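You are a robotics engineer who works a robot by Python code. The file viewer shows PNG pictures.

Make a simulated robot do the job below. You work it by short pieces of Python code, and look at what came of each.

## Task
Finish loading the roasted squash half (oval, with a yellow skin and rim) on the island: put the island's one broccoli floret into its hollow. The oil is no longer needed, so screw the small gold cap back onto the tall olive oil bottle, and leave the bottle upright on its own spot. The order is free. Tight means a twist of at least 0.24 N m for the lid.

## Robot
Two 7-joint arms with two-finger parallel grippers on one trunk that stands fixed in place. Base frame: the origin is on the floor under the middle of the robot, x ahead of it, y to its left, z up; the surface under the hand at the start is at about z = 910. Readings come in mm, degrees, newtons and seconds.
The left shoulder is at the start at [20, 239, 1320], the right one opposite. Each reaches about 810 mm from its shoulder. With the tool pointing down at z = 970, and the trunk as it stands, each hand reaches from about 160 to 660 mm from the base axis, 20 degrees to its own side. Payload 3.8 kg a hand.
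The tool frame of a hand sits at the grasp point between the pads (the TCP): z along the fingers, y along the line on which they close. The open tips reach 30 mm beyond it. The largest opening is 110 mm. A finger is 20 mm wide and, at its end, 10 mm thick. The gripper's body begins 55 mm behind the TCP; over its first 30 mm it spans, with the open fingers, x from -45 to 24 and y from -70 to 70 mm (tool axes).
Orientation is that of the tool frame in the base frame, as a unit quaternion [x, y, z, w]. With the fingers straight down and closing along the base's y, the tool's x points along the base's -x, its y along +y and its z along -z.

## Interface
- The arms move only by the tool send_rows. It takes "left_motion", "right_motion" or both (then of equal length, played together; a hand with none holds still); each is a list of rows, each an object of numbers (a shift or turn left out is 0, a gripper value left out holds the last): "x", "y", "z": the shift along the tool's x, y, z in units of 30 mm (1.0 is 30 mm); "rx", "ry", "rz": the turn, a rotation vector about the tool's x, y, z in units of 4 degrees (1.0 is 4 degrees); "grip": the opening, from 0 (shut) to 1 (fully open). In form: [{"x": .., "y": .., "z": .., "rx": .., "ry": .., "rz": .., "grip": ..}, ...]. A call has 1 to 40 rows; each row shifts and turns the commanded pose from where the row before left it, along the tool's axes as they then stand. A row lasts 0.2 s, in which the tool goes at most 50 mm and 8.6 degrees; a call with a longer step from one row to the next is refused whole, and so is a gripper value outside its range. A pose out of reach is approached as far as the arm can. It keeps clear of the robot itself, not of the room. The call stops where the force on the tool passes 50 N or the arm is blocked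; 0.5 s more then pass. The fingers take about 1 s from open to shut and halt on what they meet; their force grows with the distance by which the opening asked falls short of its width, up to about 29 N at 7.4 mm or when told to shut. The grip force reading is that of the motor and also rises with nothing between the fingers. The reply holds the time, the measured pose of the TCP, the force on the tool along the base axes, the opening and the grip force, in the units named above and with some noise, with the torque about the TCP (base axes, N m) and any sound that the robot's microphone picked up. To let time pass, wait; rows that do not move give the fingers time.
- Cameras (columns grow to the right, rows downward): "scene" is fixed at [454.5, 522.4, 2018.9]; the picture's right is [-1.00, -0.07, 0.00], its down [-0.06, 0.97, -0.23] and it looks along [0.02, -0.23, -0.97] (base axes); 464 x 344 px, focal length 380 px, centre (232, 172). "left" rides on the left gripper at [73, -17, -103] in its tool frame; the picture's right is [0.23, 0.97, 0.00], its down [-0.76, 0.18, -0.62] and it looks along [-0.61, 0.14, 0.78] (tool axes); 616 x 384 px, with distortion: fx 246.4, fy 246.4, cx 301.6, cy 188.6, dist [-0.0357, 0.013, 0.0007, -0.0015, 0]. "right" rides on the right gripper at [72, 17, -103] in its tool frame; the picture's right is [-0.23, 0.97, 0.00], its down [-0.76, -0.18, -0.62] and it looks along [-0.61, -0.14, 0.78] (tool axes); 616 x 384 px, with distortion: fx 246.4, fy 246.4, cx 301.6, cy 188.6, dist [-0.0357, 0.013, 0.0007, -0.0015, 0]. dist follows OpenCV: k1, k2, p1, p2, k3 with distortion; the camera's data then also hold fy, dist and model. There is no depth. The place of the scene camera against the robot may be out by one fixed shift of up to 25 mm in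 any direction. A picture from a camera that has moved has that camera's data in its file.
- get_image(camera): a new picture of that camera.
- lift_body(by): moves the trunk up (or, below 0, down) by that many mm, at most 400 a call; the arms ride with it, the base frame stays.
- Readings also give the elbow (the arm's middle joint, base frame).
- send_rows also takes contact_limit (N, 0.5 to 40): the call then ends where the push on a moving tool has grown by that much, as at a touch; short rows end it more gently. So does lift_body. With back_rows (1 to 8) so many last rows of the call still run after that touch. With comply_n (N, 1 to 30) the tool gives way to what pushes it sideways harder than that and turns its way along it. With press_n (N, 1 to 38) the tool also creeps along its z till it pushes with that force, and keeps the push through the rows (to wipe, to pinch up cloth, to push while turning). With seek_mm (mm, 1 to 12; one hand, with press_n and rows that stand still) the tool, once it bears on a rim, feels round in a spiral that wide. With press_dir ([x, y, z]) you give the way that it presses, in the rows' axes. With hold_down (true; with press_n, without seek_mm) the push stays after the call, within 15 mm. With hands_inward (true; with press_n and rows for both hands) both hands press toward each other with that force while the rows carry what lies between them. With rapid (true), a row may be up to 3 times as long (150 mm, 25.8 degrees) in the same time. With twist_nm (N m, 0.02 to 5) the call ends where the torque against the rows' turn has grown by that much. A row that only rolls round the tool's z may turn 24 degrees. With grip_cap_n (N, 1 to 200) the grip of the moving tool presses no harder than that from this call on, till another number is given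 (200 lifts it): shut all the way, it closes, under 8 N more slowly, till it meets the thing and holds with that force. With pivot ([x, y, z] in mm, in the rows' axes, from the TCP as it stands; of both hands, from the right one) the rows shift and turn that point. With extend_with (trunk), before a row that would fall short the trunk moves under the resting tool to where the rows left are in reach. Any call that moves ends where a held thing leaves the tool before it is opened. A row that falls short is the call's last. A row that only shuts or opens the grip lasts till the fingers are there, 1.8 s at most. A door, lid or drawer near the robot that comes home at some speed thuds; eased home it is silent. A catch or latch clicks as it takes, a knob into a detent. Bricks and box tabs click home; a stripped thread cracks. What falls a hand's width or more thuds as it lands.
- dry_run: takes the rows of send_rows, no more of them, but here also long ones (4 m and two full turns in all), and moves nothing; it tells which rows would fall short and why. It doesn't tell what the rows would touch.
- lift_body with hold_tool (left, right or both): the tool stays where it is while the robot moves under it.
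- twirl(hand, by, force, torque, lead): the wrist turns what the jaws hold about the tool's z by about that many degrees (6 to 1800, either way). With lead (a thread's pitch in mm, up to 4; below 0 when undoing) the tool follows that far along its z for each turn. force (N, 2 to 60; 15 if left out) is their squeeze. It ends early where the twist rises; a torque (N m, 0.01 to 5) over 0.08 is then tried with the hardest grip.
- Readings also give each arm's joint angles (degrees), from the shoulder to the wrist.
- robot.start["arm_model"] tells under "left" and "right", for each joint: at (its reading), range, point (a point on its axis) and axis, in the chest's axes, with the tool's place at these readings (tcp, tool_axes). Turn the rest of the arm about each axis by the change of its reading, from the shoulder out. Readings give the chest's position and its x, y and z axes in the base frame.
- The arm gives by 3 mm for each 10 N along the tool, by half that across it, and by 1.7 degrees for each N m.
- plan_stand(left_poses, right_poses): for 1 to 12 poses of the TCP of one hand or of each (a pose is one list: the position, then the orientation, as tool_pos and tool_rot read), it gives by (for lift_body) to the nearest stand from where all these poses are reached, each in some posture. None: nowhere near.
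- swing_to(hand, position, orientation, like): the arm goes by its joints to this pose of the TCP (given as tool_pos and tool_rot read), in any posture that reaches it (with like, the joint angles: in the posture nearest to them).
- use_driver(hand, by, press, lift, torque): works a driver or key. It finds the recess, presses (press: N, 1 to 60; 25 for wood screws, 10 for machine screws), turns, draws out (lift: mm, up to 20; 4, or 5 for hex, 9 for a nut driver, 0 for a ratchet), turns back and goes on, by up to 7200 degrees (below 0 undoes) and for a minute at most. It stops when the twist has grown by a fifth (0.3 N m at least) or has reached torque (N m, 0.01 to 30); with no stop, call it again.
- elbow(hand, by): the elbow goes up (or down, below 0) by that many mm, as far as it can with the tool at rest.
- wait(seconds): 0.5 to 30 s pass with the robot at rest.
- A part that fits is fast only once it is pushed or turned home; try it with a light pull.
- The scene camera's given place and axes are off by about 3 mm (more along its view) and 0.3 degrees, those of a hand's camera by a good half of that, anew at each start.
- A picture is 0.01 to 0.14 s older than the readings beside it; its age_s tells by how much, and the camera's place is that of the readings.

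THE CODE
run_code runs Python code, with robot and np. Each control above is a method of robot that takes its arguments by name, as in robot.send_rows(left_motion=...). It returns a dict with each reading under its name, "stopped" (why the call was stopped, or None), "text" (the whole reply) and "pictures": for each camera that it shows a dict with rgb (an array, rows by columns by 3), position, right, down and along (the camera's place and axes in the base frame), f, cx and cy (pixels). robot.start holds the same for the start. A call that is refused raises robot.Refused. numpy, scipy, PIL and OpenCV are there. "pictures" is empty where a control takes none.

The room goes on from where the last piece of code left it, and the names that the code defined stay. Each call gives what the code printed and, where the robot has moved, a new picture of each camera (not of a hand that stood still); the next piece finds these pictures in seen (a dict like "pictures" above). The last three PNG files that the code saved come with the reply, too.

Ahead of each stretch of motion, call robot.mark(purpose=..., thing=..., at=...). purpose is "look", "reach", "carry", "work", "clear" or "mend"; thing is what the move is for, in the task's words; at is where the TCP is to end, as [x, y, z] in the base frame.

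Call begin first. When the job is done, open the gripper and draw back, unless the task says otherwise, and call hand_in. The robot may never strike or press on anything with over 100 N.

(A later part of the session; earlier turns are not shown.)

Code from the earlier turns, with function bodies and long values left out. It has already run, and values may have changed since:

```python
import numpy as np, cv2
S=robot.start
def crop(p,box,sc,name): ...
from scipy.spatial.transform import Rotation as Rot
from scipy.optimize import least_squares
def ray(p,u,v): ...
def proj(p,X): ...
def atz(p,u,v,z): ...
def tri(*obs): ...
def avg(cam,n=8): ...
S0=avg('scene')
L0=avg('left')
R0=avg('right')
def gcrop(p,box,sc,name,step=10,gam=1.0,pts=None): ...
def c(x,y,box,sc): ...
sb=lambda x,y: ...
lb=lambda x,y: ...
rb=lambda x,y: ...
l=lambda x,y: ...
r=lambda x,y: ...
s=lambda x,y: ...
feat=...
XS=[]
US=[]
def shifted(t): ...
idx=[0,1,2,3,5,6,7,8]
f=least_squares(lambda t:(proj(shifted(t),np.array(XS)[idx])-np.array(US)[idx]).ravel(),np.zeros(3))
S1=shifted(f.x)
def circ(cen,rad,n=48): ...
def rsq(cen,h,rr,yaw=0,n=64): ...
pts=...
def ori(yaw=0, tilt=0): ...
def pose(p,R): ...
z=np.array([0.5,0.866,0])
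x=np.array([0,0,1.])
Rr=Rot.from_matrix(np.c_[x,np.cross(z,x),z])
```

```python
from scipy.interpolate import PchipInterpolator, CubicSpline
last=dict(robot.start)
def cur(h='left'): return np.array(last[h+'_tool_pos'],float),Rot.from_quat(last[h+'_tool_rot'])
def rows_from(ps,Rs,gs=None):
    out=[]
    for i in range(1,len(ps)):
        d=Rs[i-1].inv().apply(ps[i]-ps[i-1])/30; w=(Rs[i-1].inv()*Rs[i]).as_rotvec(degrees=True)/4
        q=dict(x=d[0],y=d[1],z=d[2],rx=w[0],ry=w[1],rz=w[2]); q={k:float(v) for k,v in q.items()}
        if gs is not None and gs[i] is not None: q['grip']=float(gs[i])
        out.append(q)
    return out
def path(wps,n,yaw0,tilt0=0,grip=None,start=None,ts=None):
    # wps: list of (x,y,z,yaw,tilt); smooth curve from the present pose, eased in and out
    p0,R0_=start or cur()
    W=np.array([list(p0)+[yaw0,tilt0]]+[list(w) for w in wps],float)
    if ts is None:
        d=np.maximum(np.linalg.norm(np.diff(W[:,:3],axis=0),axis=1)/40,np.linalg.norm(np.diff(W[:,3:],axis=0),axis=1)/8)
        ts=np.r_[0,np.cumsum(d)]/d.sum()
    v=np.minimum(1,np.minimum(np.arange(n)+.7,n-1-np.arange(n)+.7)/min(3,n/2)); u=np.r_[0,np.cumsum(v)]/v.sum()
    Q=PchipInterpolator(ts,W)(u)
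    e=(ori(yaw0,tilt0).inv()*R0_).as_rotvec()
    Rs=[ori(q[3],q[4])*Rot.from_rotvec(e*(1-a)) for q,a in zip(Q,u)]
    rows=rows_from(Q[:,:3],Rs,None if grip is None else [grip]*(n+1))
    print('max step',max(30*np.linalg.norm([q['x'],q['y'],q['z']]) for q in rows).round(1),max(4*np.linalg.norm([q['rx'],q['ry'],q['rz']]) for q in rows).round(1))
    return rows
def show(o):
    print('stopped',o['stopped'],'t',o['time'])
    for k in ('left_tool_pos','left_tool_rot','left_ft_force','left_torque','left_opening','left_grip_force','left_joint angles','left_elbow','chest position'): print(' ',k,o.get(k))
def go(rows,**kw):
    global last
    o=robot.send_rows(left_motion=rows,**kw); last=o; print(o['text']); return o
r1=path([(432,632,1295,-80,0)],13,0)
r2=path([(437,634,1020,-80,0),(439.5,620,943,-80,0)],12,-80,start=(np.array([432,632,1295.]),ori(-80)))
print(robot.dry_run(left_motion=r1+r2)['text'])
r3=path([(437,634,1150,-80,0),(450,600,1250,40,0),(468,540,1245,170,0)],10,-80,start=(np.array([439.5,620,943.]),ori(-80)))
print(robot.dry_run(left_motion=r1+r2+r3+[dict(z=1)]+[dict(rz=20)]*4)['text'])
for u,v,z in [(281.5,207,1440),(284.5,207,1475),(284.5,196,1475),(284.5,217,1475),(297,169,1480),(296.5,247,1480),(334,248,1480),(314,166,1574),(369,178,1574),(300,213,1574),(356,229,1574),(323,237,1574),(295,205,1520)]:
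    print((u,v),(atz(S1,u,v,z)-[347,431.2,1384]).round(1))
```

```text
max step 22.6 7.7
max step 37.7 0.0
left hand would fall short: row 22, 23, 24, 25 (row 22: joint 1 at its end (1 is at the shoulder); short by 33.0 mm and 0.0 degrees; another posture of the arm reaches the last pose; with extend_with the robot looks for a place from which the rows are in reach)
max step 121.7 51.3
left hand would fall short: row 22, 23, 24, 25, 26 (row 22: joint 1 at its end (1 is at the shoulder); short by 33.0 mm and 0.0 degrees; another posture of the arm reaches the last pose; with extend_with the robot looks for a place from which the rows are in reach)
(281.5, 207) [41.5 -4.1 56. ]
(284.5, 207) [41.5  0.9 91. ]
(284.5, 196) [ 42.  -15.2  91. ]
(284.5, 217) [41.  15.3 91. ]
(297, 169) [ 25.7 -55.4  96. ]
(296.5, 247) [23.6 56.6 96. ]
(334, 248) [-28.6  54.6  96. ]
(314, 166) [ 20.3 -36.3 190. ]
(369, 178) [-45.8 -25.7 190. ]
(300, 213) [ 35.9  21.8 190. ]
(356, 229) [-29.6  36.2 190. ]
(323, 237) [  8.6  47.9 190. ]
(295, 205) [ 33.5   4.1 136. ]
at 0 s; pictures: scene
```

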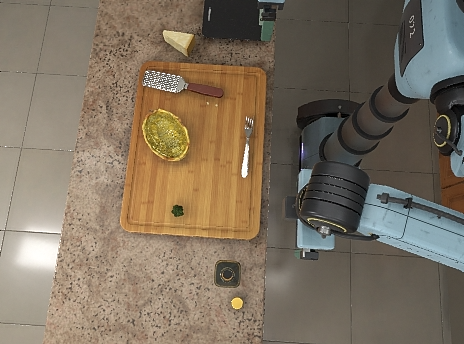

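```python
M=robot.start['arm_model']['left']
AT=np.array(M['at']);RG=np.array(M['range']);PT=np.array(M['point']);AX=np.array(M['axis']);AX/=np.linalg.norm(AX,axis=1)[:,None]
def fk(q,chest=None):
    ch=np.array(last['chest position'] if chest is None else chest,float)
    R=np.eye(3);t=np.zeros(3);pts=[]
    for i in range(7):
        pts.append(R@PT[i]+t+ch)
        Ri=Rot.from_rotvec(AX[i]*np.radians(q[i]-AT[i])).as_matrix()
        t=t+R@(PT[i]-Ri@PT[i]);R=R@Ri
    return R@np.array(M['tcp'])+t+ch,Rot.from_matrix(R@np.array(M['tool_axes']).T),np.array(pts)
def ik(p,R,q0,ez=None,chest=None):
    def res(q):
        a,b,pts=fk(q,chest)
        r=[*(a-p),*(5*(b*R.inv()).as_rotvec(degrees=True)),*(0.002*(q-q0))]
        if ez is not None: r.append(0.05*(pts[3,2]-ez))
        return r
    f=least_squares(res,np.clip(q0,RG[:,0]+.1,RG[:,1]-.1),bounds=(RG[:,0],RG[:,1]))
    return f.x.round(1),round(float(np.linalg.norm(f.fun[:6])),2),fk(f.x,chest)[2][3].round()
q0=np.array([100,60,-60,60,90,-90,-100.])
for ez in (1400,1450,1500):
    q,e,el=ik(np.array([432,632,1295.]),ori(-80),q0,ez);print(ez,q,e,el)
    for a in np.linspace(0,1,9):
        p,R,pts=fk(AT+(q-AT)*a);print('   ',p.round(),R.apply([0,0,1]).round(2),pts[3].round())
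for nm,p,R,ez in [('cap',[439.5,620,943],ori(-80,0),1260),('mouth',[468,540,1220],ori(-80,0),1430),('broc',[610,381,965],ori(10,22),1260),('sq',[665,168,1000],ori(-5,22),1270)]:
    print(nm,ik(np.array(p,float),R,q0,ez))
```

```text
1400 [ 121.4   63.3 -108.9   46.7   93.4 -106.3  -98.4] 0.0 [ 171.  514. 1400.]
    [ 347.  431. 1384.] [ 0.  0. -1.] [  58.  487. 1524.]
    [ 319.  523. 1378.] [ 0.1  -0.09 -0.99] [  13.  517. 1484.]
    [ 295.  590. 1341.] [ 0.17 -0.18 -0.97] [  -9.  540. 1433.]
    [ 291.  627. 1287.] [ 0.19 -0.27 -0.94] [  -5.  555. 1382.]
    [ 309.  637. 1236.] [ 0.17 -0.34 -0.92] [  21.  561. 1343.]
    [ 343.  632. 1204.] [ 0.12 -0.36 -0.92] [  62.  560. 1323.]
    [ 382.  622. 1200.] [ 0.06 -0.32 -0.95] [ 107.  550. 1326.]
    [ 415.  621. 1230.] [ 0.01 -0.19 -0.98] [ 147.  535. 1354.]
    [ 432.  632. 1295.] [-0.  0. -1.] [ 170.  514. 1400.]
1450 [ 137.2   57.1 -147.    46.7  116.9  -95.9 -101.3] 0.01 [ 167.  500. 1441.]
    [ 347.  431. 1384.] [ 0.  0. -1.] [  58.  487. 1524.]
    [ 314.  526. 1362.] [ 0.09 -0.16 -0.98] [   8.  521. 1478.]
    [ 293.  584. 1305.] [ 0.15 -0.31 -0.94] [ -11.  545. 1419.]
    [ 299.  603. 1236.] [ 0.17 -0.45 -0.88] [   0.  559. 1364.]
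    [ 328.  594. 1179.] [ 0.12 -0.53 -0.84] [  36.  562. 1326.]
    [ 368.  576. 1150.] [ 0.05 -0.54 -0.84] [  85.  556. 1316.]
    [ 406.  570. 1157.] [-0.01 -0.44 -0.9 ] [ 131.  542. 1335.]
    [ 433.  588. 1204.] [-0.03 -0.26 -0.97] [ 162.  523. 1380.]
    [ 432.  632. 1295.] [-0.  0. -1.] [ 167.  500. 1441.]
1500 [ 137.2   57.1 -147.    46.7  116.9  -95.9 -101.3] 0.06 [ 167.  500. 1441.]
    [ 347.  431. 1384.] [ 0.  0. -1.] [  58.  487. 1524.]
    [ 314.  526. 1362.] [ 0.09 -0.16 -0.98] [   8.  521. 1478.]
    [ 293.  584. 1305.] [ 0.15 -0.31 -0.94] [ -11.  545. 1419.]
    [ 299.  603. 1236.] [ 0.17 -0.45 -0.88] [   0.  559. 1364.]
    [ 328.  594. 1179.] [ 0.12 -0.53 -0.84] [  36.  562. 1326.]
    [ 368.  576. 1150.] [ 0.05 -0.54 -0.84] [  85.  556. 1316.]
    [ 406.  570. 1157.] [-0.01 -0.44 -0.9 ] [ 131.  542. 1335.]
    [ 433.  588. 1204.] [-0.03 -0.26 -0.97] [ 162.  523. 1380.]
    [ 432.  632. 1295.] [-0.  0. -1.] [ 167.  500. 1441.]
cap (array([  73.7,   60.6, -106.4,   44.5,  107.2,  -63.1,  -99.1]), 0.0, array([ 194.,  505., 1260.]))
mouth (array([ 133.6,   57.9, -145.5,   68.1,  116.3,  -83.7,  -82.1]), 0.0, array([ 172.,  503., 1430.]))
broc (array([  78.4,   41.9, -104.8,   61. ,   78.8,  -47.7,   37.6]), 0.0, array([ 273.,  432., 1260.]))
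sq (array([  82.7,   14.6, -108.4,   45.5,   87.4,  -51.3,   31.4]), 0.0, array([ 336.,  292., 1270.]))
at 0 s; pictures: none, as the robot has not moved
```

```python
q0=np.array([-50,130,60,60,150,-90,-100.])
for dz in (-130,-150,-170,-200,-260):
    print(dz)
    for nm,p,R in [('cap',[439.5,620,942],ori(-80,0)),('cap2',[437,632,955],ori(-80,0)),('lift',[440,615,1235],ori(-80,0)),('hover',[468,540,1245],ori(-80,0)),('mouth',[468,540,1215],ori(-80,0)),('broc',[610,381,965],ori(10,20)),('sq',[665,168,1000],ori(-5,20))]:
        print('  ',nm,ik(np.array(p,float),R,q0,None,[0,0,1319.4+dz]))
```

```text
-130
   cap (array([-66. , 116.8,  33.8,  58.7, 118.9, -67.6, -95.7]), 0.0, array([ 176.,  519., 1232.]))
   cap2 (array([-65.3, 116.4,  34.6,  56.3, 118.7, -70. , -97.8]), 0.0, array([ 174.,  520., 1233.]))
   lift (array([ -44. ,  131.5,   34.8,   33.3,  119.9, -104.7, -105.6]), 0.0, array([ 195.,  469., 1335.]))
   hover (array([ -40.7,  133.9,   37.1,   46.6,  121.7, -102.9,  -91.3]), 0.0, array([ 192.,  459., 1353.]))
   mouth (array([-40.6, 130.5,  37. ,  53.1, 120.3, -99.1, -88.4]), 0.0, array([ 183.,  472., 1343.]))
   broc (array([-65.2, 147. ,  28. ,  69.3, 121.1, -40.3,  29.4]), 0.0, array([ 283.,  403., 1282.]))
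   sq (array([-66. , 147. ,  52. ,  84.2,  98.4, -46. ,  42.7]), 89.11, array([ 286.,  395., 1288.]))
-150
   cap (array([-63. , 116.1,  34.3,  59.4, 117.1, -70.5, -95. ]), 0.0, array([ 171.,  521., 1219.]))
   cap2 (array([-62.2, 116. ,  34.6,  56.8, 117.4, -72.6, -97.3]), 0.0, array([ 170.,  521., 1221.]))
   lift (array([ -46.9,  135.4,   34.7,   23.7,  121.5, -108.3, -110.3]), 0.0, array([ 213.,  453., 1317.]))
   hover (array([ -41.3,  136.5,   37.2,   41. ,  122.6, -105.8,  -93.9]), 0.0, array([ 200.,  448., 1339.]))
   mouth (array([ -40.6,  132.7,   37.1,   48.9,  121.2, -101.6,  -90.3]), 0.0, array([ 189.,  464., 1330.]))
   broc (array([-62.7, 147. ,  27.6,  69.8, 122.3, -42. ,  28.6]), 0.0, array([ 279.,  403., 1274.]))
   sq (array([-66. , 147. ,  54.6,  83. ,  98.8, -48.9,  41.7]), 83.93, array([ 286.,  394., 1269.]))
-170
   cap (array([-60.1, 115.8,  34.4,  59.9, 116. , -73.2, -94.5]), 0.0, array([ 167.,  522., 1206.]))
   cap2 (array([-59.3, 115.8,  34.6,  57.1, 116.3, -75.3, -96.9]), 0.0, array([ 166.,  522., 1208.]))
   lift (array([ -52.1,  139.3,   45.8,   10.9,  112.2, -113.7, -116. ]), 3.99, array([ 237.,  433., 1292.]))
   hover (array([ -42.7,  139.7,   37.1,   33.7,  123.5, -109. ,  -97.4]), 0.0, array([ 212.,  434., 1323.]))
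   mouth (array([ -40.9,  135.1,   37.2,   43.9,  122.1, -104.3,  -92.6]), 0.0, array([ 196.,  454., 1316.]))
   broc (array([-60.3, 147. ,  27.4,  70. , 123.4, -44. ,  27.8]), 0.0, array([ 274.,  403., 1264.]))
   sq (array([-66. , 147. ,  57.2,  81.8,  99. , -51.8,  40.7]), 79.65, array([ 286.,  394., 1250.]))
-200
   cap (array([-56. , 115.7,  34.6,  59.9, 114.7, -77.2, -94.2]), 0.0, array([ 162.,  522., 1186.]))
   cap2 (array([-55.4, 115.9,  34.7,  56.8, 115.2, -79.2, -96.8]), 0.0, array([ 162.,  521., 1188.]))
   lift (array([ -48.2,  141.3,   32.1,   10.9,  123.6, -114. , -116.5]), 15.86, array([ 232.,  428., 1275.]))
   hover (array([ -47.3,  147. ,   31.4,   15.9,  129.5, -115. , -106.5]), 2.58, array([ 242.,  401., 1290.]))
   mouth (array([ -42.7,  139.7,   37.1,   33.7,  123.5, -109. ,  -97.4]), 0.0, array([ 212.,  434., 1293.]))
   broc (array([-57.2, 147. ,  27.6,  69.8, 124.7, -47.2,  26.6]), 0.0, array([ 268.,  403., 1248.]))
   sq (array([-66. , 147. ,  61.3,  80. ,  99.1, -56.2,  39.3]), 74.9, array([ 286.,  393., 1222.]))
-260
   cap (array([-49.4, 117. ,  35. ,  57.9, 113.9, -85. , -94.7]), 0.0, array([ 158.,  518., 1146.]))
   cap2 (array([-49.2, 117.9,  34.9,  54. , 114.8, -86.8, -97.7]), 0.0, array([ 161.,  516., 1149.]))
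   lift (array([ -42. ,  145.4,    7.6,   10.9,  144.3, -114.8, -118.1]), 42.66, array([ 221.,  419., 1239.]))
   hover (array([ -39.7,  147. ,   30.9,   21.2,  128. , -115. , -103.8]), 32.93, array([ 218.,  402., 1257.]))
   mouth (array([ -43.3,  147. ,   30.6,   18.9,  129.1, -115. , -105.1]), 17.15, array([ 229.,  402., 1245.]))
   broc (array([-52.3, 147. ,  29.6,  67.5, 126.3, -54.8,  24.3]), 0.0, array([ 256.,  402., 1209.]))
   sq (array([-66. , 147. ,  69.8,  76.5,  98.3, -64.9,  37. ]), 71.44, array([ 285.,  391., 1166.]))
at 0 s; pictures: none, as the robot has not moved
```

```python
B=np.array([468.5,539.5])
def dbottle(X):
    X=np.atleast_2d(X); q=np.abs(X[:,:2]-B)-19
    d1=np.linalg.norm(np.maximum(q,0),axis=1)+np.minimum(q.max(1),0)-11.5
    d1=np.where(X[:,2]>1125,np.hypot(np.maximum(d1,0),X[:,2]-1125),d1)
    d2=np.linalg.norm(X[:,:2]-B,axis=1)-16
    d2=np.where(X[:,2]>1200,np.hypot(np.maximum(d2,0),X[:,2]-1200),d2)
    return np.minimum(d1,d2)
def box(a,b,n=7): return np.stack(np.meshgrid(*[np.linspace(i,j,n) for i,j in zip(a,b)]),-1).reshape(-1,3)
def clear(q,chest=None,op=110):
    p,R,pts=fk(q,chest); w=op/2+15
    parts={'fing':box([-12,-w,-55],[12,w,30]),'body':box([-25,-max(w,57),-100],[25,max(w,57),-55]),'boss':box([-45,-17,-95],[-24,17,-55]),'cam':box([24,-42,-130],[100,8,-80])}
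    o={k:dbottle(p+R.apply(v)).min().round() for k,v in parts.items()}
    o['wrist']=(dbottle(pts[5])-50).min().round()
    o['fore']=(dbottle(np.linspace(pts[3],pts[5],12))-40).min().round()
    return o
q0=np.array([100,60,-60,60,90,-90,-100.])
for tp,yaw,ez in [([415,665,1120],-70,1330),([415,665,1120],-70,1300),([410,665,1060],-70,1300),([410,665,1060],-70,1280)]:
    q,e,el=ik(np.array(tp,float),ori(yaw),q0,ez);print(tp,ez,q,e,el)
    for a in np.linspace(0,1,11):
        qq=AT+(q-AT)*a;p,R,pts=fk(qq);print('   ',p.round(),R.apply([0,0,1]).round(2),min(clear(qq).values()))
print(clear(ik(np.array([439.5,620,943.]),ori(-80),q0,1260)[0],op=55))
```

```text
[415, 665, 1120] 1330 [  98.4   72.4 -105.5   53.2   96.6  -85.5  -89.7] 0.0 [ 145.  537. 1330.]
    [ 347.  431. 1384.] [ 0.  0. -1.] 183.0
    [ 333.  501. 1375.] [ 0.08 -0.06 -1.  ] 178.0
    [ 317.  561. 1348.] [ 0.14 -0.11 -0.98] 171.0
    [ 304.  606. 1308.] [ 0.18 -0.16 -0.97] 162.0
    [ 300.  636. 1260.] [ 0.19 -0.21 -0.96] 155.0
    [ 305.  652. 1210.] [ 0.18 -0.25 -0.95] 151.0
    [ 319.  656. 1165.] [ 0.16 -0.27 -0.95] 131.0
    [ 340.  655. 1130.] [ 0.12 -0.26 -0.96] 115.0
    [ 364.  653. 1109.] [ 0.07 -0.21 -0.97] 96.0
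    [ 390.  655. 1105.] [ 0.03 -0.13 -0.99] 76.0
    [ 415.  665. 1120.] [ 0. -0. -1.] 75.0
[415, 665, 1120] 1300 [ 76.7  72.2 -71.   53.2  83.  -92.6 -89.8] 0.0 [ 145.  537. 1300.]
    [ 347.  431. 1384.] [ 0.  0. -1.] 183.0
    [ 339.  496. 1379.] [ 0.08 -0.03 -1.  ] 178.0
    [ 327.  553. 1361.] [ 0.14 -0.06 -0.99] 172.0
    [ 317.  601. 1331.] [ 0.17 -0.09 -0.98] 164.0
    [ 312.  636. 1292.] [ 0.19 -0.11 -0.98] 156.0
    [ 313.  660. 1249.] [ 0.19 -0.13 -0.97] 154.0
    [ 323.  672. 1207.] [ 0.16 -0.15 -0.98] 147.0
    [ 339.  676. 1169.] [ 0.13 -0.15 -0.98] 131.0
    [ 361.  674. 1140.] [ 0.09 -0.13 -0.99] 117.0
    [ 387.  670. 1123.] [ 0.04 -0.08 -1.  ] 95.0
    [ 415.  665. 1120.] [ 0. -0. -1.] 75.0
[410, 665, 1060] 1300 [ 81.7  72.5 -92.9  52.9  94.6 -79.9 -90. ] 0.0 [ 144.  537. 1300.]
    [ 347.  431. 1384.] [ 0.  0. -1.] 183.0
    [ 339.  498. 1372.] [ 0.08 -0.05 -1.  ] 172.0
    [ 327.  557. 1345.] [ 0.14 -0.1  -0.99] 161.0
    [ 317.  604. 1305.] [ 0.18 -0.14 -0.97] 150.0
    [ 312.  637. 1257.] [ 0.19 -0.18 -0.97] 144.0
    [ 314.  657. 1205.] [ 0.19 -0.2  -0.96] 142.0
    [ 323.  665. 1156.] [ 0.16 -0.22 -0.96] 130.0
    [ 338.  666. 1113.] [ 0.12 -0.21 -0.97] 122.0
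    [ 359.  663. 1081.] [ 0.08 -0.17 -0.98] 94.0
    [ 383.  662. 1062.] [ 0.03 -0.11 -0.99] 72.0
    [ 410.  665. 1060.] [-0. -0. -1.] 57.0
[410, 665, 1060] 1280 [ 67.4  71.8 -69.9  52.9  85.4 -84.7 -90. ] 0.0 [ 142.  536. 1280.]
    [ 347.  431. 1384.] [ 0.  0. -1.] 183.0
    [ 342.  494. 1375.] [ 0.08 -0.04 -1.  ] 172.0
    [ 334.  551. 1353.] [ 0.14 -0.07 -0.99] 161.0
    [ 326.  599. 1319.] [ 0.17 -0.09 -0.98] 149.0
    [ 322.  635. 1277.] [ 0.19 -0.12 -0.97] 141.0
    [ 322.  660. 1229.] [ 0.19 -0.13 -0.97] 143.0
    [ 329.  673. 1182.] [ 0.17 -0.14 -0.98] 133.0
    [ 342.  677. 1138.] [ 0.13 -0.14 -0.98] 128.0
    [ 361.  675. 1101.] [ 0.09 -0.12 -0.99] 105.0
    [ 384.  670. 1074.] [ 0.04 -0.07 -1.  ] 78.0
    [ 410.  665. 1060.] [-0. -0. -1.] 57.0
{'fing': np.float64(39.0), 'body': np.float64(26.0), 'boss': np.float64(6.0), 'cam': np.float64(75.0), 'wrist': np.float64(2.0), 'fore': np.float64(12.0)}
at 0 s; pictures: none, as the robot has not moved
```

```python
tp=np.array([420,660,1110.]);R=ori(-75)
q,e,el=ik(tp,R,q0,1302);print(q,e,el,min(min(clear(AT+(q-AT)*a).values()) for a in np.linspace(0,1,21)))
robot.mark(purpose='reach',thing='small gold cap',at=[439.5,620,943])
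o=robot.swing_to(hand='left',position=[float(a) for a in tp],orientation=[float(a) for a in R.as_quat()],like=[float(a) for a in q]);last=o;print(o['text'])
L1=avg('left');gcrop(L1,(180,0,440,250),5,'a.png',20,0.8)
```

```text
[ 79.3  71.8 -77.3  53.2  85.8 -90.  -93.9] 0.0 [ 148.  536. 1302.] 64.0
time: 3.2
left_tool_pos: [420.9, 661.1, 1109.6]
left_tool_rot: [0.608, 0.794, 0.001, -0.001]
left_ft_force: [-0.5, 0.7, -0.1]
left_torque: [0.0, -0.01, 0.0]
left_opening: 110.0
left_grip_force: 0.2
left_joint angles: [75.9, 71.3, -71.9, 53.1, 83.3, -91.1, -93.8]
left_elbow: [148.7, 533.3, 1296.8]
right_tool_pos: [420.6, 5.5, 1353.6]
right_tool_rot: [-0.001, 1.0, 0.0, 0.0]
right_ft_force: [-0.9, 0.1, -1.1]
right_torque: [0.03, 0.05, -0.01]
right_opening: 109.9
right_grip_force: 0.1
right_joint angles: [111.6, 8.4, -78.7, 77.6, -71.3, 107.8, -105.8]
right_elbow: [319.7, -255.8, 1441.7]
trunk travel left (down, up): [-416.0, 154.0]
chest position: [0.5, -0.2, 1319.4]
chest axes: [[1.0, 0.0, 0.0], [0.0, 1.0, -0.0001], [0.0, 0.0001, 1.0]]
at 3 s; pictures: scene, left, a.png
```

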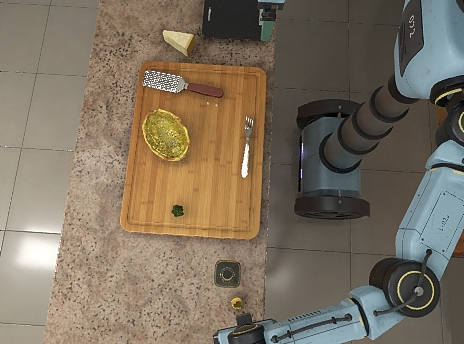

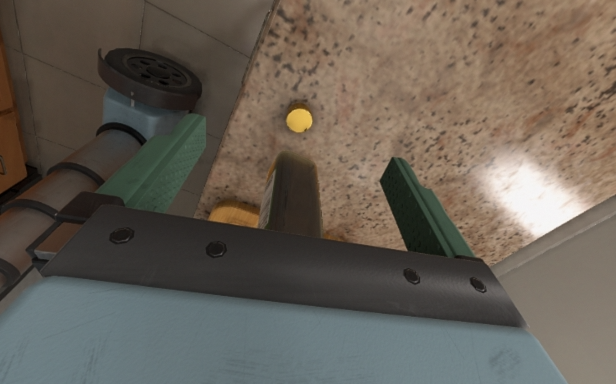

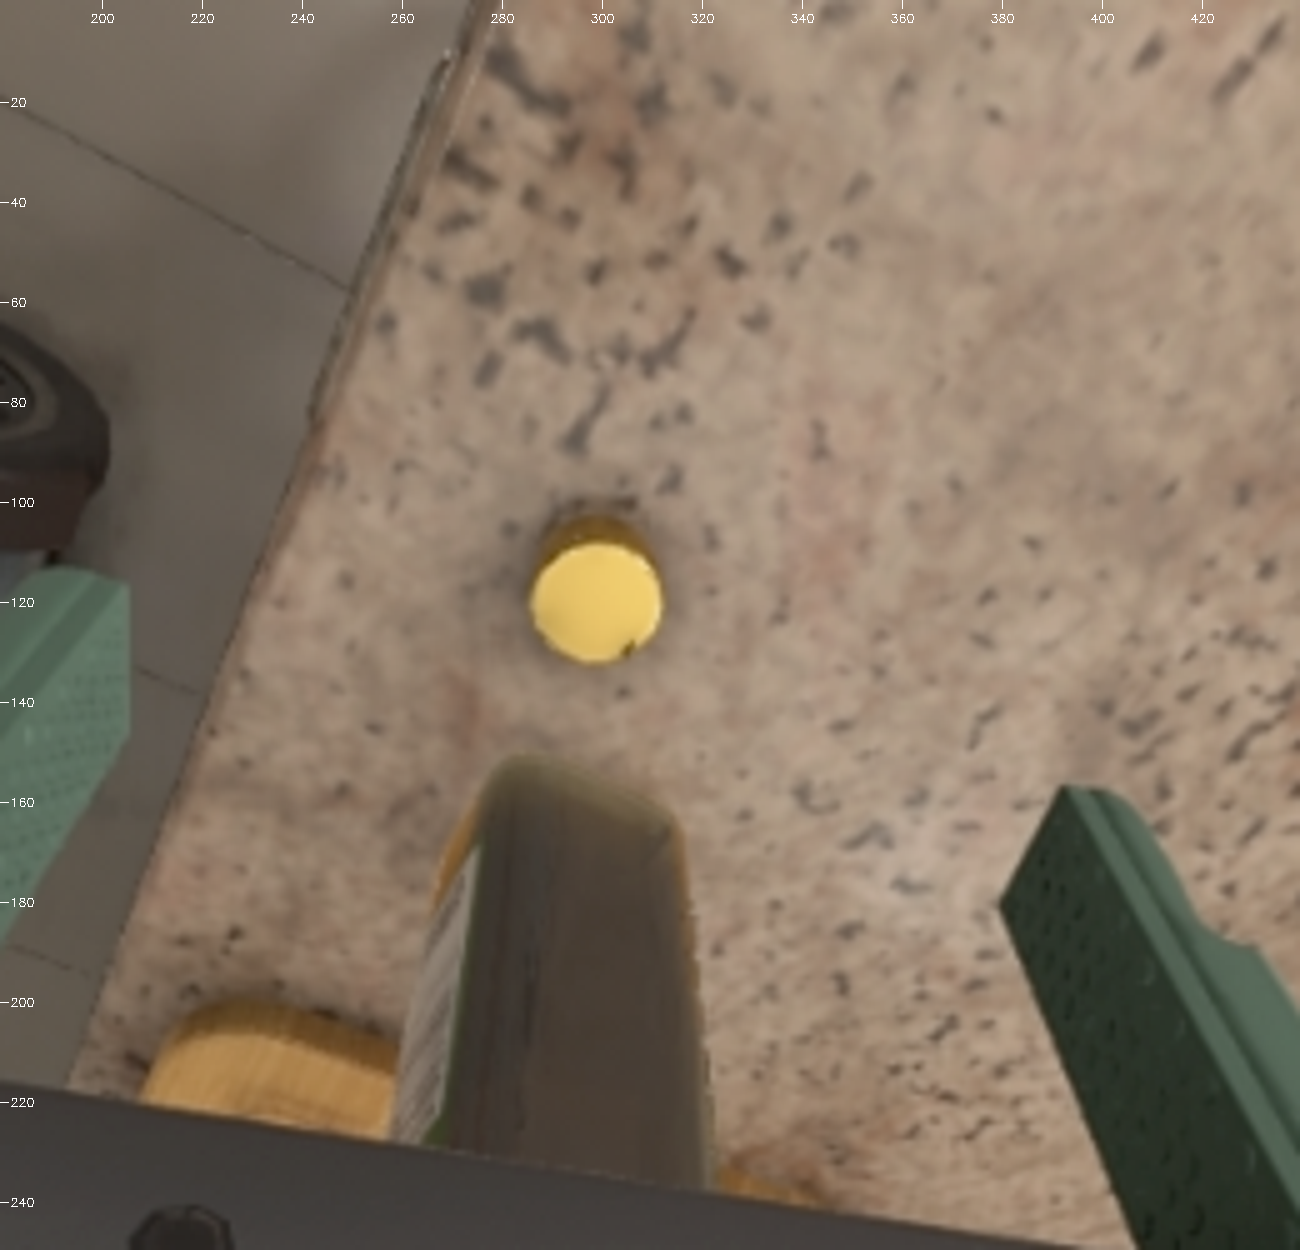

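```python
print('cap',tri((L0,371,108.8),(L1,298.9,120.1)),tri((L0,371,108.8),(L1,298.9,120.1),(S1,236.6,302.8)))
def ortho(p,x0,x1,y0,y1,z,res=1.0):
    xs=np.arange(x0,x1,res);ys=np.arange(y0,y1,res);X,Y=np.meshgrid(xs,ys)
    uv=proj(p,np.c_[X.ravel(),Y.ravel(),np.full(X.size,z)]).astype(np.float32)
    return cv2.remap(p['rgb'],uv[:,0].reshape(X.shape),uv[:,1].reshape(X.shape),cv2.INTER_CUBIC)
def hp(a):
    g=a.astype(np.float32).mean(2);return cv2.GaussianBlur(g,(0,0),1.5)-cv2.GaussianBlur(g,(0,0),8)
def match(pa,pb,x,y,z,h=20,m=12):
    A=hp(ortho(pa,x-h,x+h,y-h,y+h,z));Bm=hp(ortho(pb,x-h-m,x+h+m,y-h-m,y+h+m,z))
    cc=cv2.matchTemplate(Bm,A,cv2.TM_CCOEFF_NORMED);j,i=np.unravel_index(cc.argmax(),cc.shape)
    if not(0<i<2*m and 0<j<2*m): return None
    di=.5*(cc[j,i-1]-cc[j,i+1])/(cc[j,i-1]-2*cc[j,i]+cc[j,i+1]);dj=.5*(cc[j-1,i]-cc[j+1,i])/(cc[j-1,i]-2*cc[j,i]+cc[j+1,i])
    return proj(pa,[x,y,z]),proj(pb,[x+i+di-m,y+j+dj-m,z]),cc.max()
for x,y in [(400,670),(400,720),(440,680),(480,640),(520,620),(400,580),(560,600),(480,720)]:
    m=match(L1,L0,x,y,910)
    if m: print((x,y),round(m[2],2),tri((L1,*m[0]),(L0,*m[1])))
p,R=cur()
print(proj(L1,p+R.apply([[10,-55,30],[-10,-55,30],[10,55,30],[-10,55,30]])))
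pts=np.vstack([rsq([468.5,539.5,z],30,11,1) for z in (910,1000)]+[circ([439.5,620,930],16),circ([439.5,620,910],16),p+R.apply([[10,-55,30],[-10,-55,30],[10,55,30],[-10,55,30]])])
gcrop(L1,(250,85,350,235),9,'a.png',10,0.7,proj(L1,pts))
S2=avg('scene');S2['position']=S1['position'];gcrop(S2,(190,250,320,344),9,'b.png',10,0.7)
```

```text
cap (array([439.7, 621.1, 928.9]), [0.8, 0.8]) (array([439.6, 620.8, 928.9]), [0.9, 0.8, 0.5])
(400, 670) 0.96 (array([400.9, 669.8, 910.1]), [1.0, 1.0])
(400, 720) 0.31 (array([399. , 720.6, 929.2]), [0.1, 0.1])
(440, 680) 0.96 (array([440.9, 679.7, 909. ]), [0.8, 0.8])
(480, 640) 0.79 (array([481.2, 639.7, 909.5]), [1.0, 1.0])
(520, 620) 0.17 (array([529.3, 616.3, 901.6]), [5.1, 5.1])
(400, 580) 0.91 (array([400.9, 580.2, 910.9]), [1.0, 1.0])
(480, 720) 0.97 (array([481.2, 719.9, 908.1]), [0.6, 0.6])
[[211.01098348 116.26429569]
 [210.80111452 146.67589406]
 [389.99342011 154.31827872]
 [377.06953017 179.17615932]]
at 3 s; pictures: a.png, b.png
```

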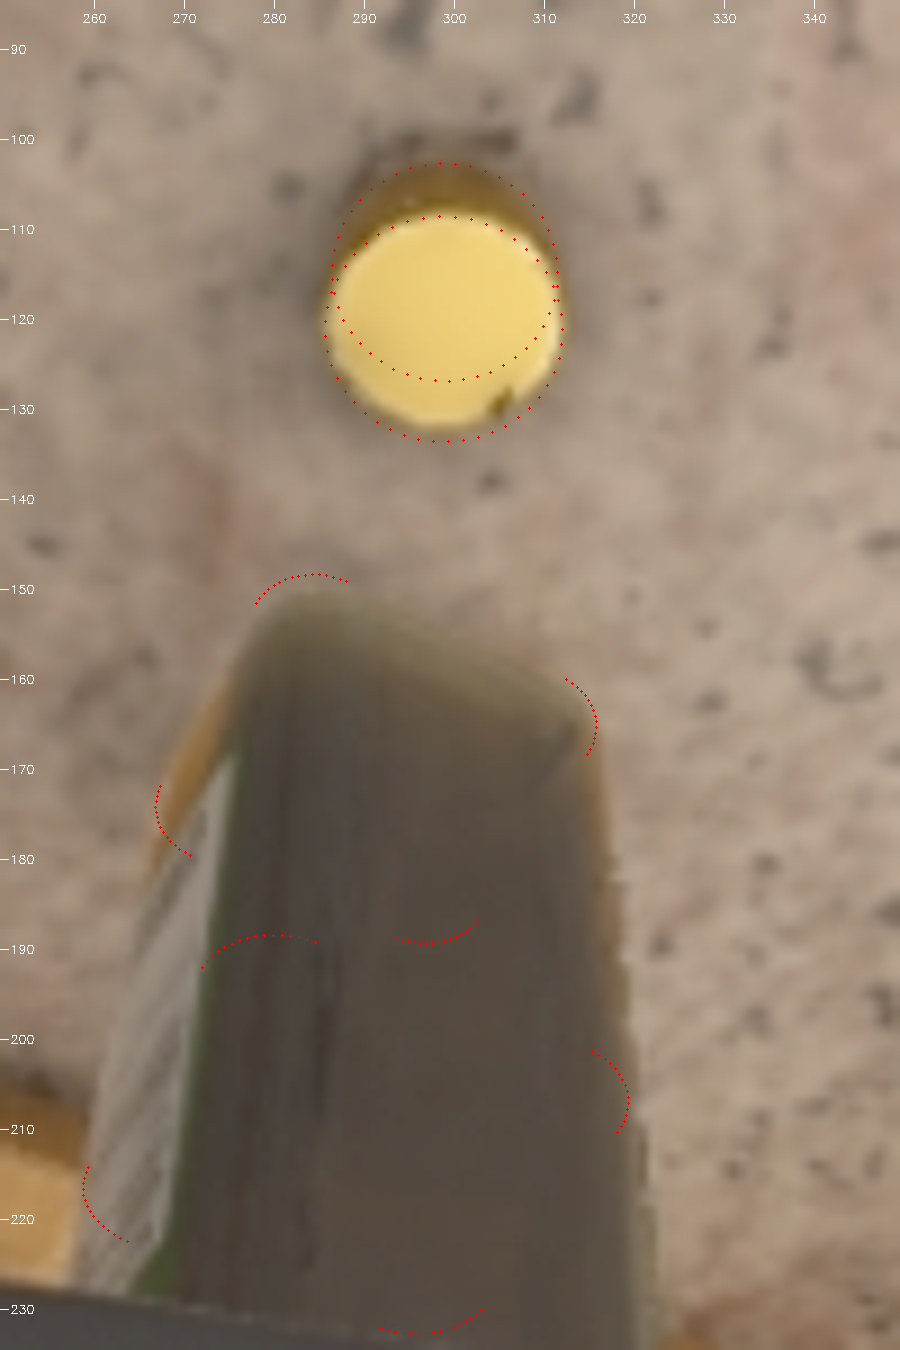

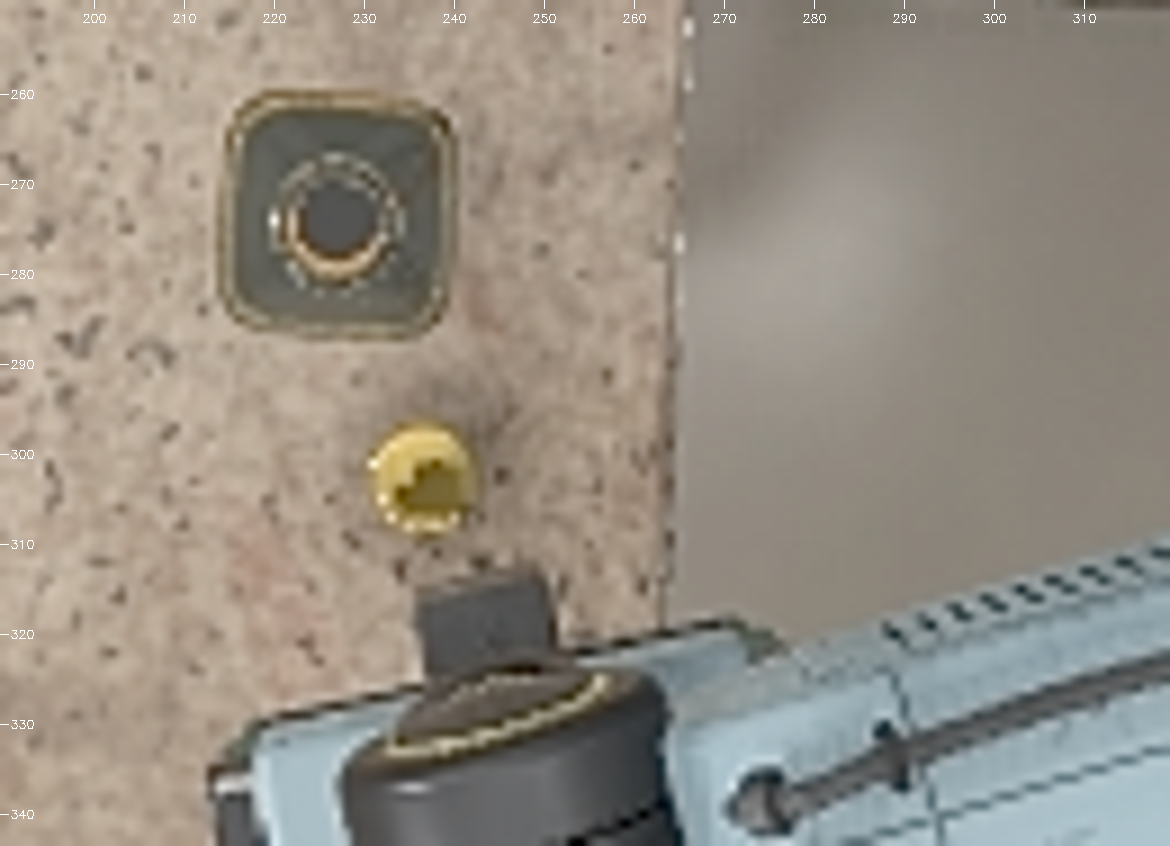

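```python
rows=path([(437,632,972,-80,0)],7,-75,grip=0.52)
print(robot.dry_run(left_motion=rows+[dict(x=-0.4,z=1)])['text'])
o=go(rows)
L2=avg('left');P2=cur()
print('cap',atz(L2,*proj(L2,[439.5,620.8,929]),929))
pts=np.vstack([circ([439.5,620.8,929],15.7),circ([439.5,620.8,910],15.7)])
gcrop(L2,(220,80,380,210),8,'a.png',10,0.7,proj(L2,pts))
S2=avg('scene');S2['position']=S1['position'];gcrop(S2,(190,250,320,344),9,'b.png',10,0.7)
```

```text
max step 32.2 1.2
every row is in reach
time: 4.9
left_tool_pos: [435.2, 629.7, 971.6]
left_tool_rot: [0.643, 0.766, -0.002, 0.003]
left_ft_force: [1.0, 0.1, -0.1]
left_torque: [-0.02, 0.02, 0.01]
left_opening: 57.6
left_grip_force: 0.0
left_joint angles: [62.2, 63.5, -76.0, 46.8, 89.2, -73.5, -98.1]
left_elbow: [172.6, 511.9, 1248.0]
right_tool_pos: [420.5, 5.4, 1353.7]
right_tool_rot: [0.0, 1.0, 0.0, 0.0]
right_ft_force: [-0.3, 0.2, -0.1]
right_torque: [0.02, -0.04, -0.01]
right_opening: 109.9
right_grip_force: 0.1
right_joint angles: [111.6, 8.4, -78.7, 77.6, -71.3, 107.9, -105.8]
right_elbow: [319.7, -255.8, 1441.7]
left joints allow a turn about the tool's z of: [70.0, -270.0]
trunk travel left (down, up): [-416.0, 154.0]
chest position: [0.4, -0.2, 1319.3]
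chest axes: [[1.0, 0.0, 0.0001], [0.0, 1.0, -0.0001], [-0.0001, 0.0001, 1.0]]
cap [439.476451   620.81329408 929.        ]
at 5 s; pictures: scene, left, a.png, b.png
```

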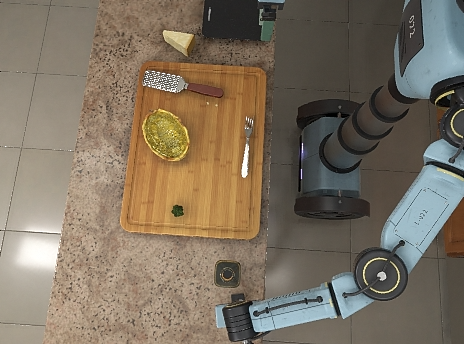

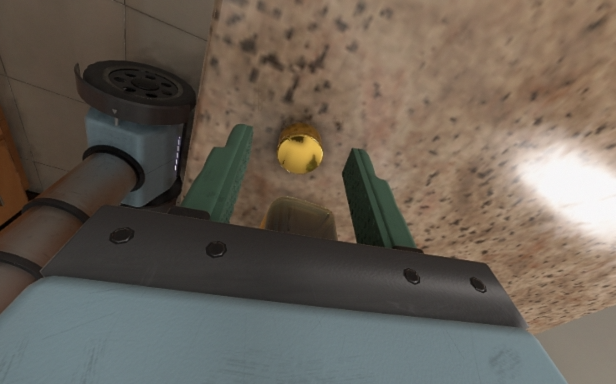

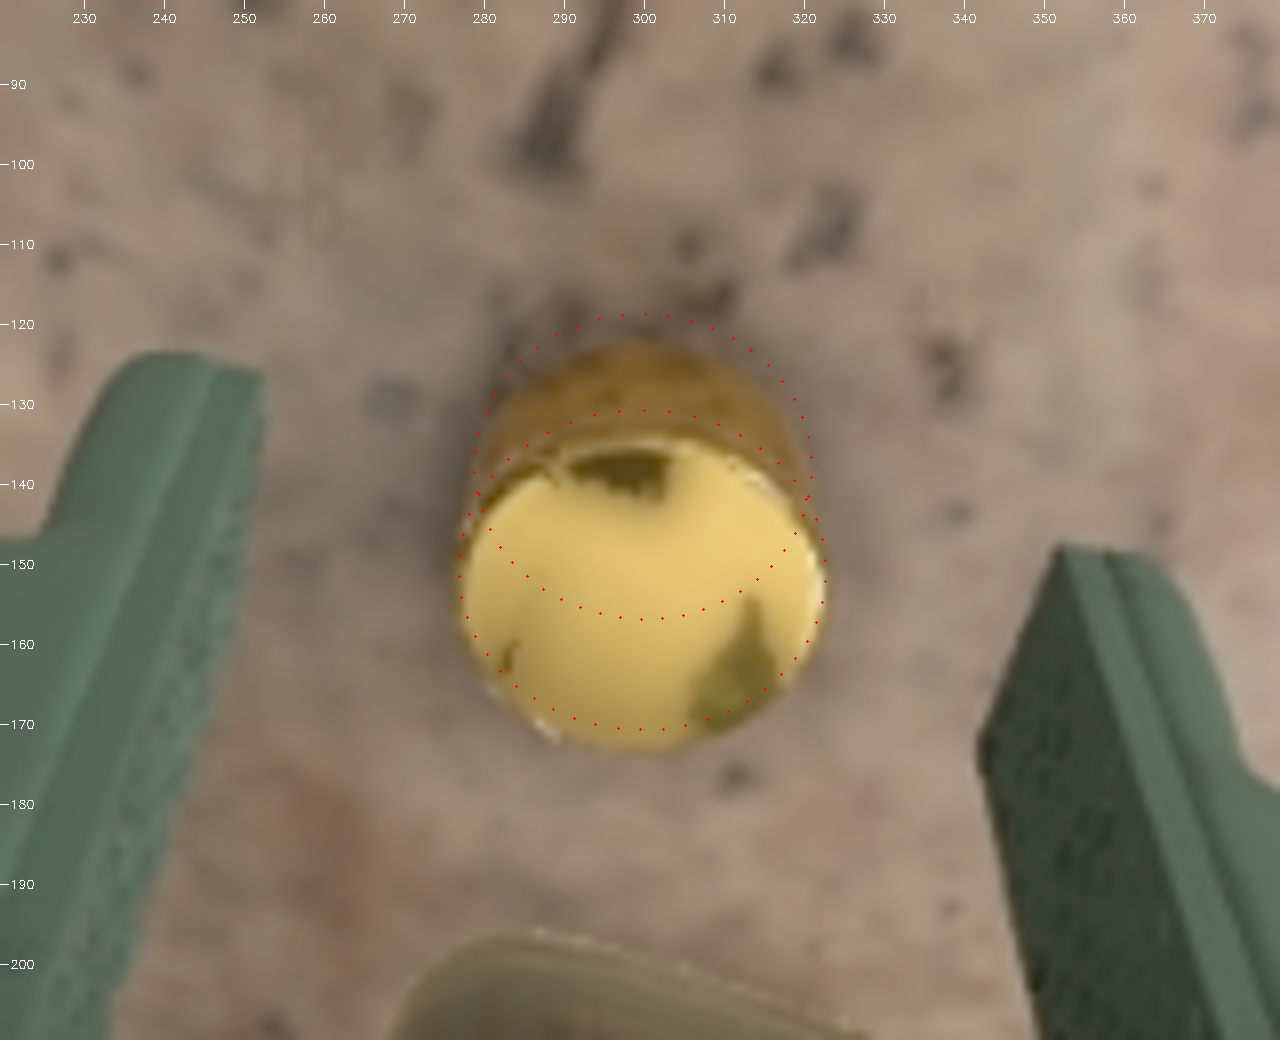

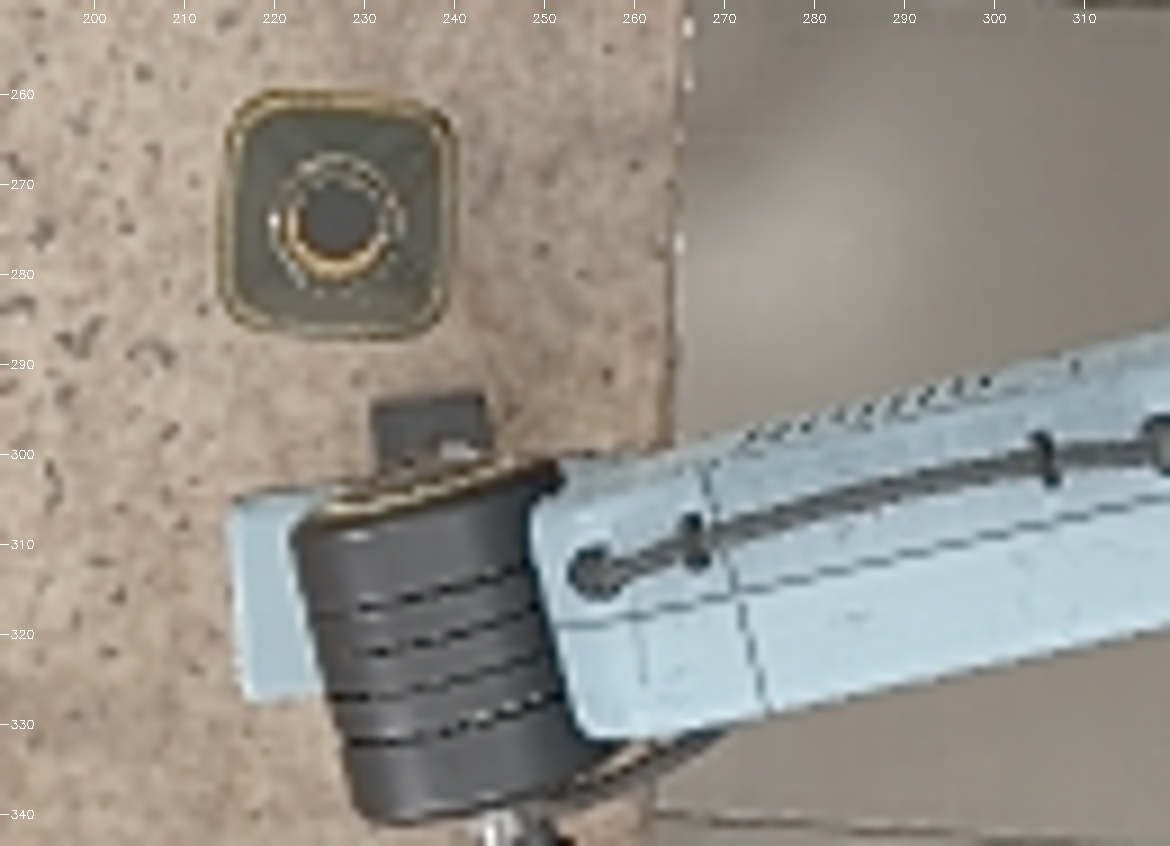

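```python
gcrop(L1,(170,100,230,170),12,'a.png',10,0.7)
gcrop(L1,(365,145,425,205),12,'b.png',10,0.5)
obs=[]
for x in range(385,560,18):
    for y in range(590,760,18):
        if np.hypot(x-439.5,y-615)<45: continue
        uv=proj(L2,[x,y,910])
        if not(20<uv[1]<115 and 20<uv[0]<590): continue
        m1=match(L2,L1,x,y,910,14,7);m0=match(L2,L0,x,y,910,14,7)
        if m1 and m0 and m1[2]>.85 and m0[2]>.75:
            obs.append((m0[1],m1[1],m1[0],[x,y]))
print(len(obs))
for a,b,d,xy in obs[::4]: print(xy,tri((L0,*a),(L1,*b))[0],tri((L0,*a),(L2,*d)),tri((L1,*b),(L2,*d)))
def adj(p,e):
    q=dict(p);C=np.c_[p['right'],p['down'],p['along']]
    q['position']=p['position']+C@e[:3];C=C@Rot.from_rotvec(e[3:6],degrees=True).as_matrix()
    q['right'],q['down'],q['along']=C.T;return q
def res(v):
    e=v[:6];z=v[6];r=[*(e[:3]/1.7),*(e[3:]/0.17),(z-910)/3,*(v[7:16]/0.4)]
    Ps=[adj(p,e+np.r_[v[7+3*i:10+3*i],0,0,0]) for i,p in enumerate((L0,L1,L2))]
    for a,b,d,xy in obs:
        X=atz(Ps[2],*d,z);r+=[*((proj(Ps[0],X)-a)/.25),*((proj(Ps[1],X)-b)/.25)]
    return r
f=least_squares(res,np.r_[np.zeros(6),910,np.zeros(9)],diff_step=None,x_scale=1,jac='3-point');print(f.x.round(2),np.std(f.fun[16:]),np.sqrt(np.diag(np.linalg.inv(f.jac.T@f.jac))).round(2))
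E=f.x[:6]
print(tri((adj(L0,E),371,108.8),(adj(L1,E),298.9,120.1),(adj(L2,E),299.6,154)))
```

```text
22
[385, 644] [385.  646.1 910.3] (array([385.4, 644.9, 912.8]), [0.1, 0.1]) (array([384.7, 645.7, 911.8]), [1.2, 1.2])
[421, 662] [421.  663.5 909.9] (array([421. , 662.5, 912.2]), [0.2, 0.2]) (array([419.5, 665.2, 920.6]), [0.9, 0.9])
[457, 698] [457.3 699.2 908.7] (array([457. , 698. , 911.1]), [0.3, 0.3]) (array([458.3, 698.4, 903.7]), [0.7, 0.7])
[493, 680] [492.7 680.9 908.5] (array([492.6, 680.1, 910.6]), [0.1, 0.1]) (array([489.9, 681.4, 915.5]), [0.7, 0.7])
[511, 698] [510.7 699.3 908.3] (array([510.1, 698. , 911.2]), [0.1, 0.1]) (array([508.6, 698.9, 913.2]), [0.9, 0.9])
[547, 698] [546.4 698.9 907.7] (array([545.5, 697.8, 911.1]), [0.5, 0.5]) (array([542.9, 698.8, 914.4]), [0.8, 0.8])
[ 1.330e+00 -1.260e+00 -1.900e-01 -2.300e-01  7.000e-02 -6.000e-02
  9.123e+02  3.000e-02 -8.000e-02 -8.000e-02 -1.000e-02  5.600e-01
  3.600e-01  6.000e-02 -5.500e-01 -2.900e-01] 0.6001452612259015 [1.04 1.25 1.37 0.1  0.12 0.16 1.59 0.4  0.39 0.4  0.3  0.3  0.35 0.31
 0.32 0.35]
(array([440.2, 622.3, 931.4]), [0.1, 0.7, 0.5])
at 5 s; pictures: a.png, b.png
```

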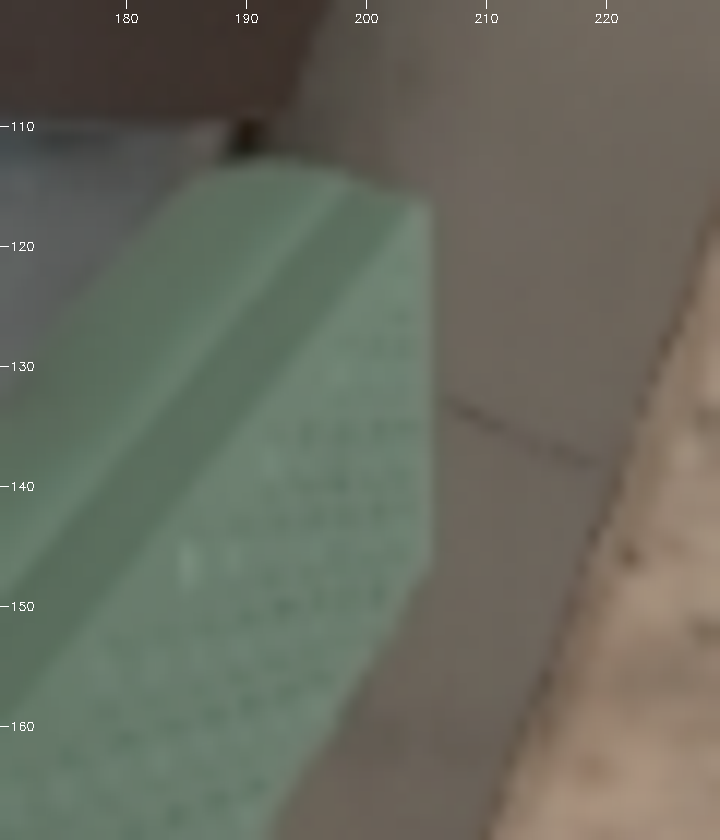

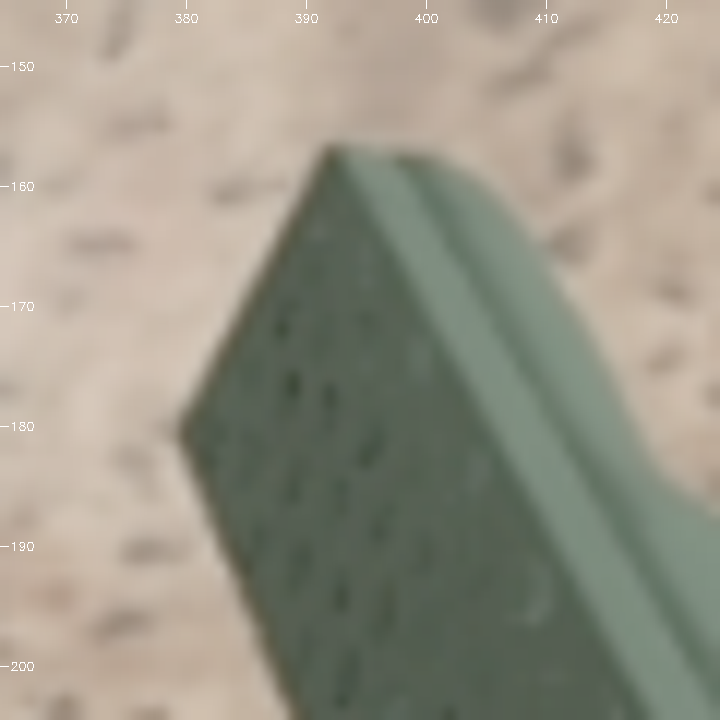

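```python
def intool(p,pr):
    q=dict(p);Ri=pr[1].inv();q['position']=Ri.apply(p['position']-pr[0])
    for k in ('right','down','along'):q[k]=Ri.apply(p[k])
    return q
CT=intool(L2,P2);print(CT['position'],CT['right'],CT['down'],CT['along'])
CT0=intool(L0,(np.array(S['left_tool_pos']),Rot.from_quat(S['left_tool_rot'])));print(CT0['position'],CT0['along'])
print(robot.get_image(camera='left')['text'])
fo=[(110,[(205.5,116.2),(205.5,146.3),(391.7,156.3),(379.2,180.3)]),(57.6,[(252.8,126.2),(250.2,154.5),(351.7,147.5),(341.3,172.5)])]
def res2(v):
    r=res(v[:16]);dl,zt,a=v[16:19];r+=[(zt-30)/.7,(a-10)/.5,dl/2]
    for op,uv in fo:
        w=op/2+dl;r+=list(((proj(adj(CT,v[:6]),np.array([[a,-w,zt],[-a,-w,zt],[a,w,zt],[-a,w,zt]]))-uv)/.5).ravel())
    return r
f=least_squares(res2,np.r_[np.zeros(6),910,np.zeros(9),0,30,10],jac='3-point');np.set_printoptions(suppress=True)
print(f.x.round(2),f.fun[-16:].round(1),np.sqrt(np.diag(np.linalg.inv(f.jac.T@f.jac))).round(2))
E=f.x[:6]
print(tri((adj(L0,E),371,108.8),(adj(L1,E),298.9,120.1),(adj(L2,E),299.6,154)),[atz(adj(L2,E),299.6,154,z) for z in (928,930,932)])
```

```text
[  74.10301874  -16.19338684 -104.84663483] [ 0.23152822  0.97283496 -0.00178702] [-0.76103671  0.18002385 -0.62321937] [-0.60588567  0.14554066  0.78207791]
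[  73.02905397  -14.45397095 -103.3       ] [-0.60708199  0.14038612  0.7821    ]
taken
[ -1.43  -1.53   2.44   0.01   0.22   0.05 910.54   0.23  -0.36  -0.27
  -0.13   0.85   0.58   0.44  -0.61  -0.4    1.08  29.52   9.57] [ 0.5 -0.1  0.4 -0.7 -0.6  0.  -1.3  0.   0.3 -0.1 -1.7  0.1  0.5  0.2
  0.5  0.7] [0.24 0.44 0.95 0.07 0.07 0.1  1.03 0.38 0.38 0.39 0.29 0.29 0.34 0.28
 0.32 0.33 0.28 0.65 0.13]
(array([438.8, 621.1, 929.3]), [0.7, 1.0, 0.7]) [array([438.99743664, 619.65082213, 928.        ]), array([438.52896482, 620.75487871, 930.        ]), array([438.060493 , 621.8589353, 932.       ])]
at 5 s; pictures: none, as the robot has not moved
```

```python
g=robot.get_image(camera='left');print({k:v for k,v in g.items() if k!='pictures'})
print(g['pictures']['left']['position'],seen['left']['position'],L2['position'],last['pictures'].keys())
if 'left' in last['pictures']: print(last['pictures']['left']['position'])
c1=intool(L1,(np.array([420.9,661.1,1109.6]),Rot.from_quat([0.608,0.794,0.001,-0.001])));print(c1['position'],c1['along'],c1['right'])
print(CT0['right'],last['left_tool_rot'])
print(fk(np.array(last['left_joint angles']))[0],fk(np.array([75.9, 71.3, -71.9, 53.1, 83.3, -91.1, -93.8]))[0],fk(np.array(S['left_joint angles']))[0])
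```

```text
{'stopped': None, 'text': 'taken', 'taken': ''}
[ 406.2  700.6 1075.9] [ 406.2  700.6 1075.9] [ 406.2  700.6 1075.9] dict_keys([])
[  74.70334886  -17.360754   -104.19742746] [-0.60737738  0.1414117   0.78175281] [ 0.22623955  0.97408685 -0.00040337]
[ 0.22455155  0.97445105 -0.0008    ] [0.643, 0.766, -0.002, 0.003]
[437.02196032 629.58519893 972.19462961] [ 420.40604135  660.41312791 1108.87573027] [ 347.26488036  431.03186853 1383.87675656]
at 5 s; pictures: none, as the robot has not moved
```

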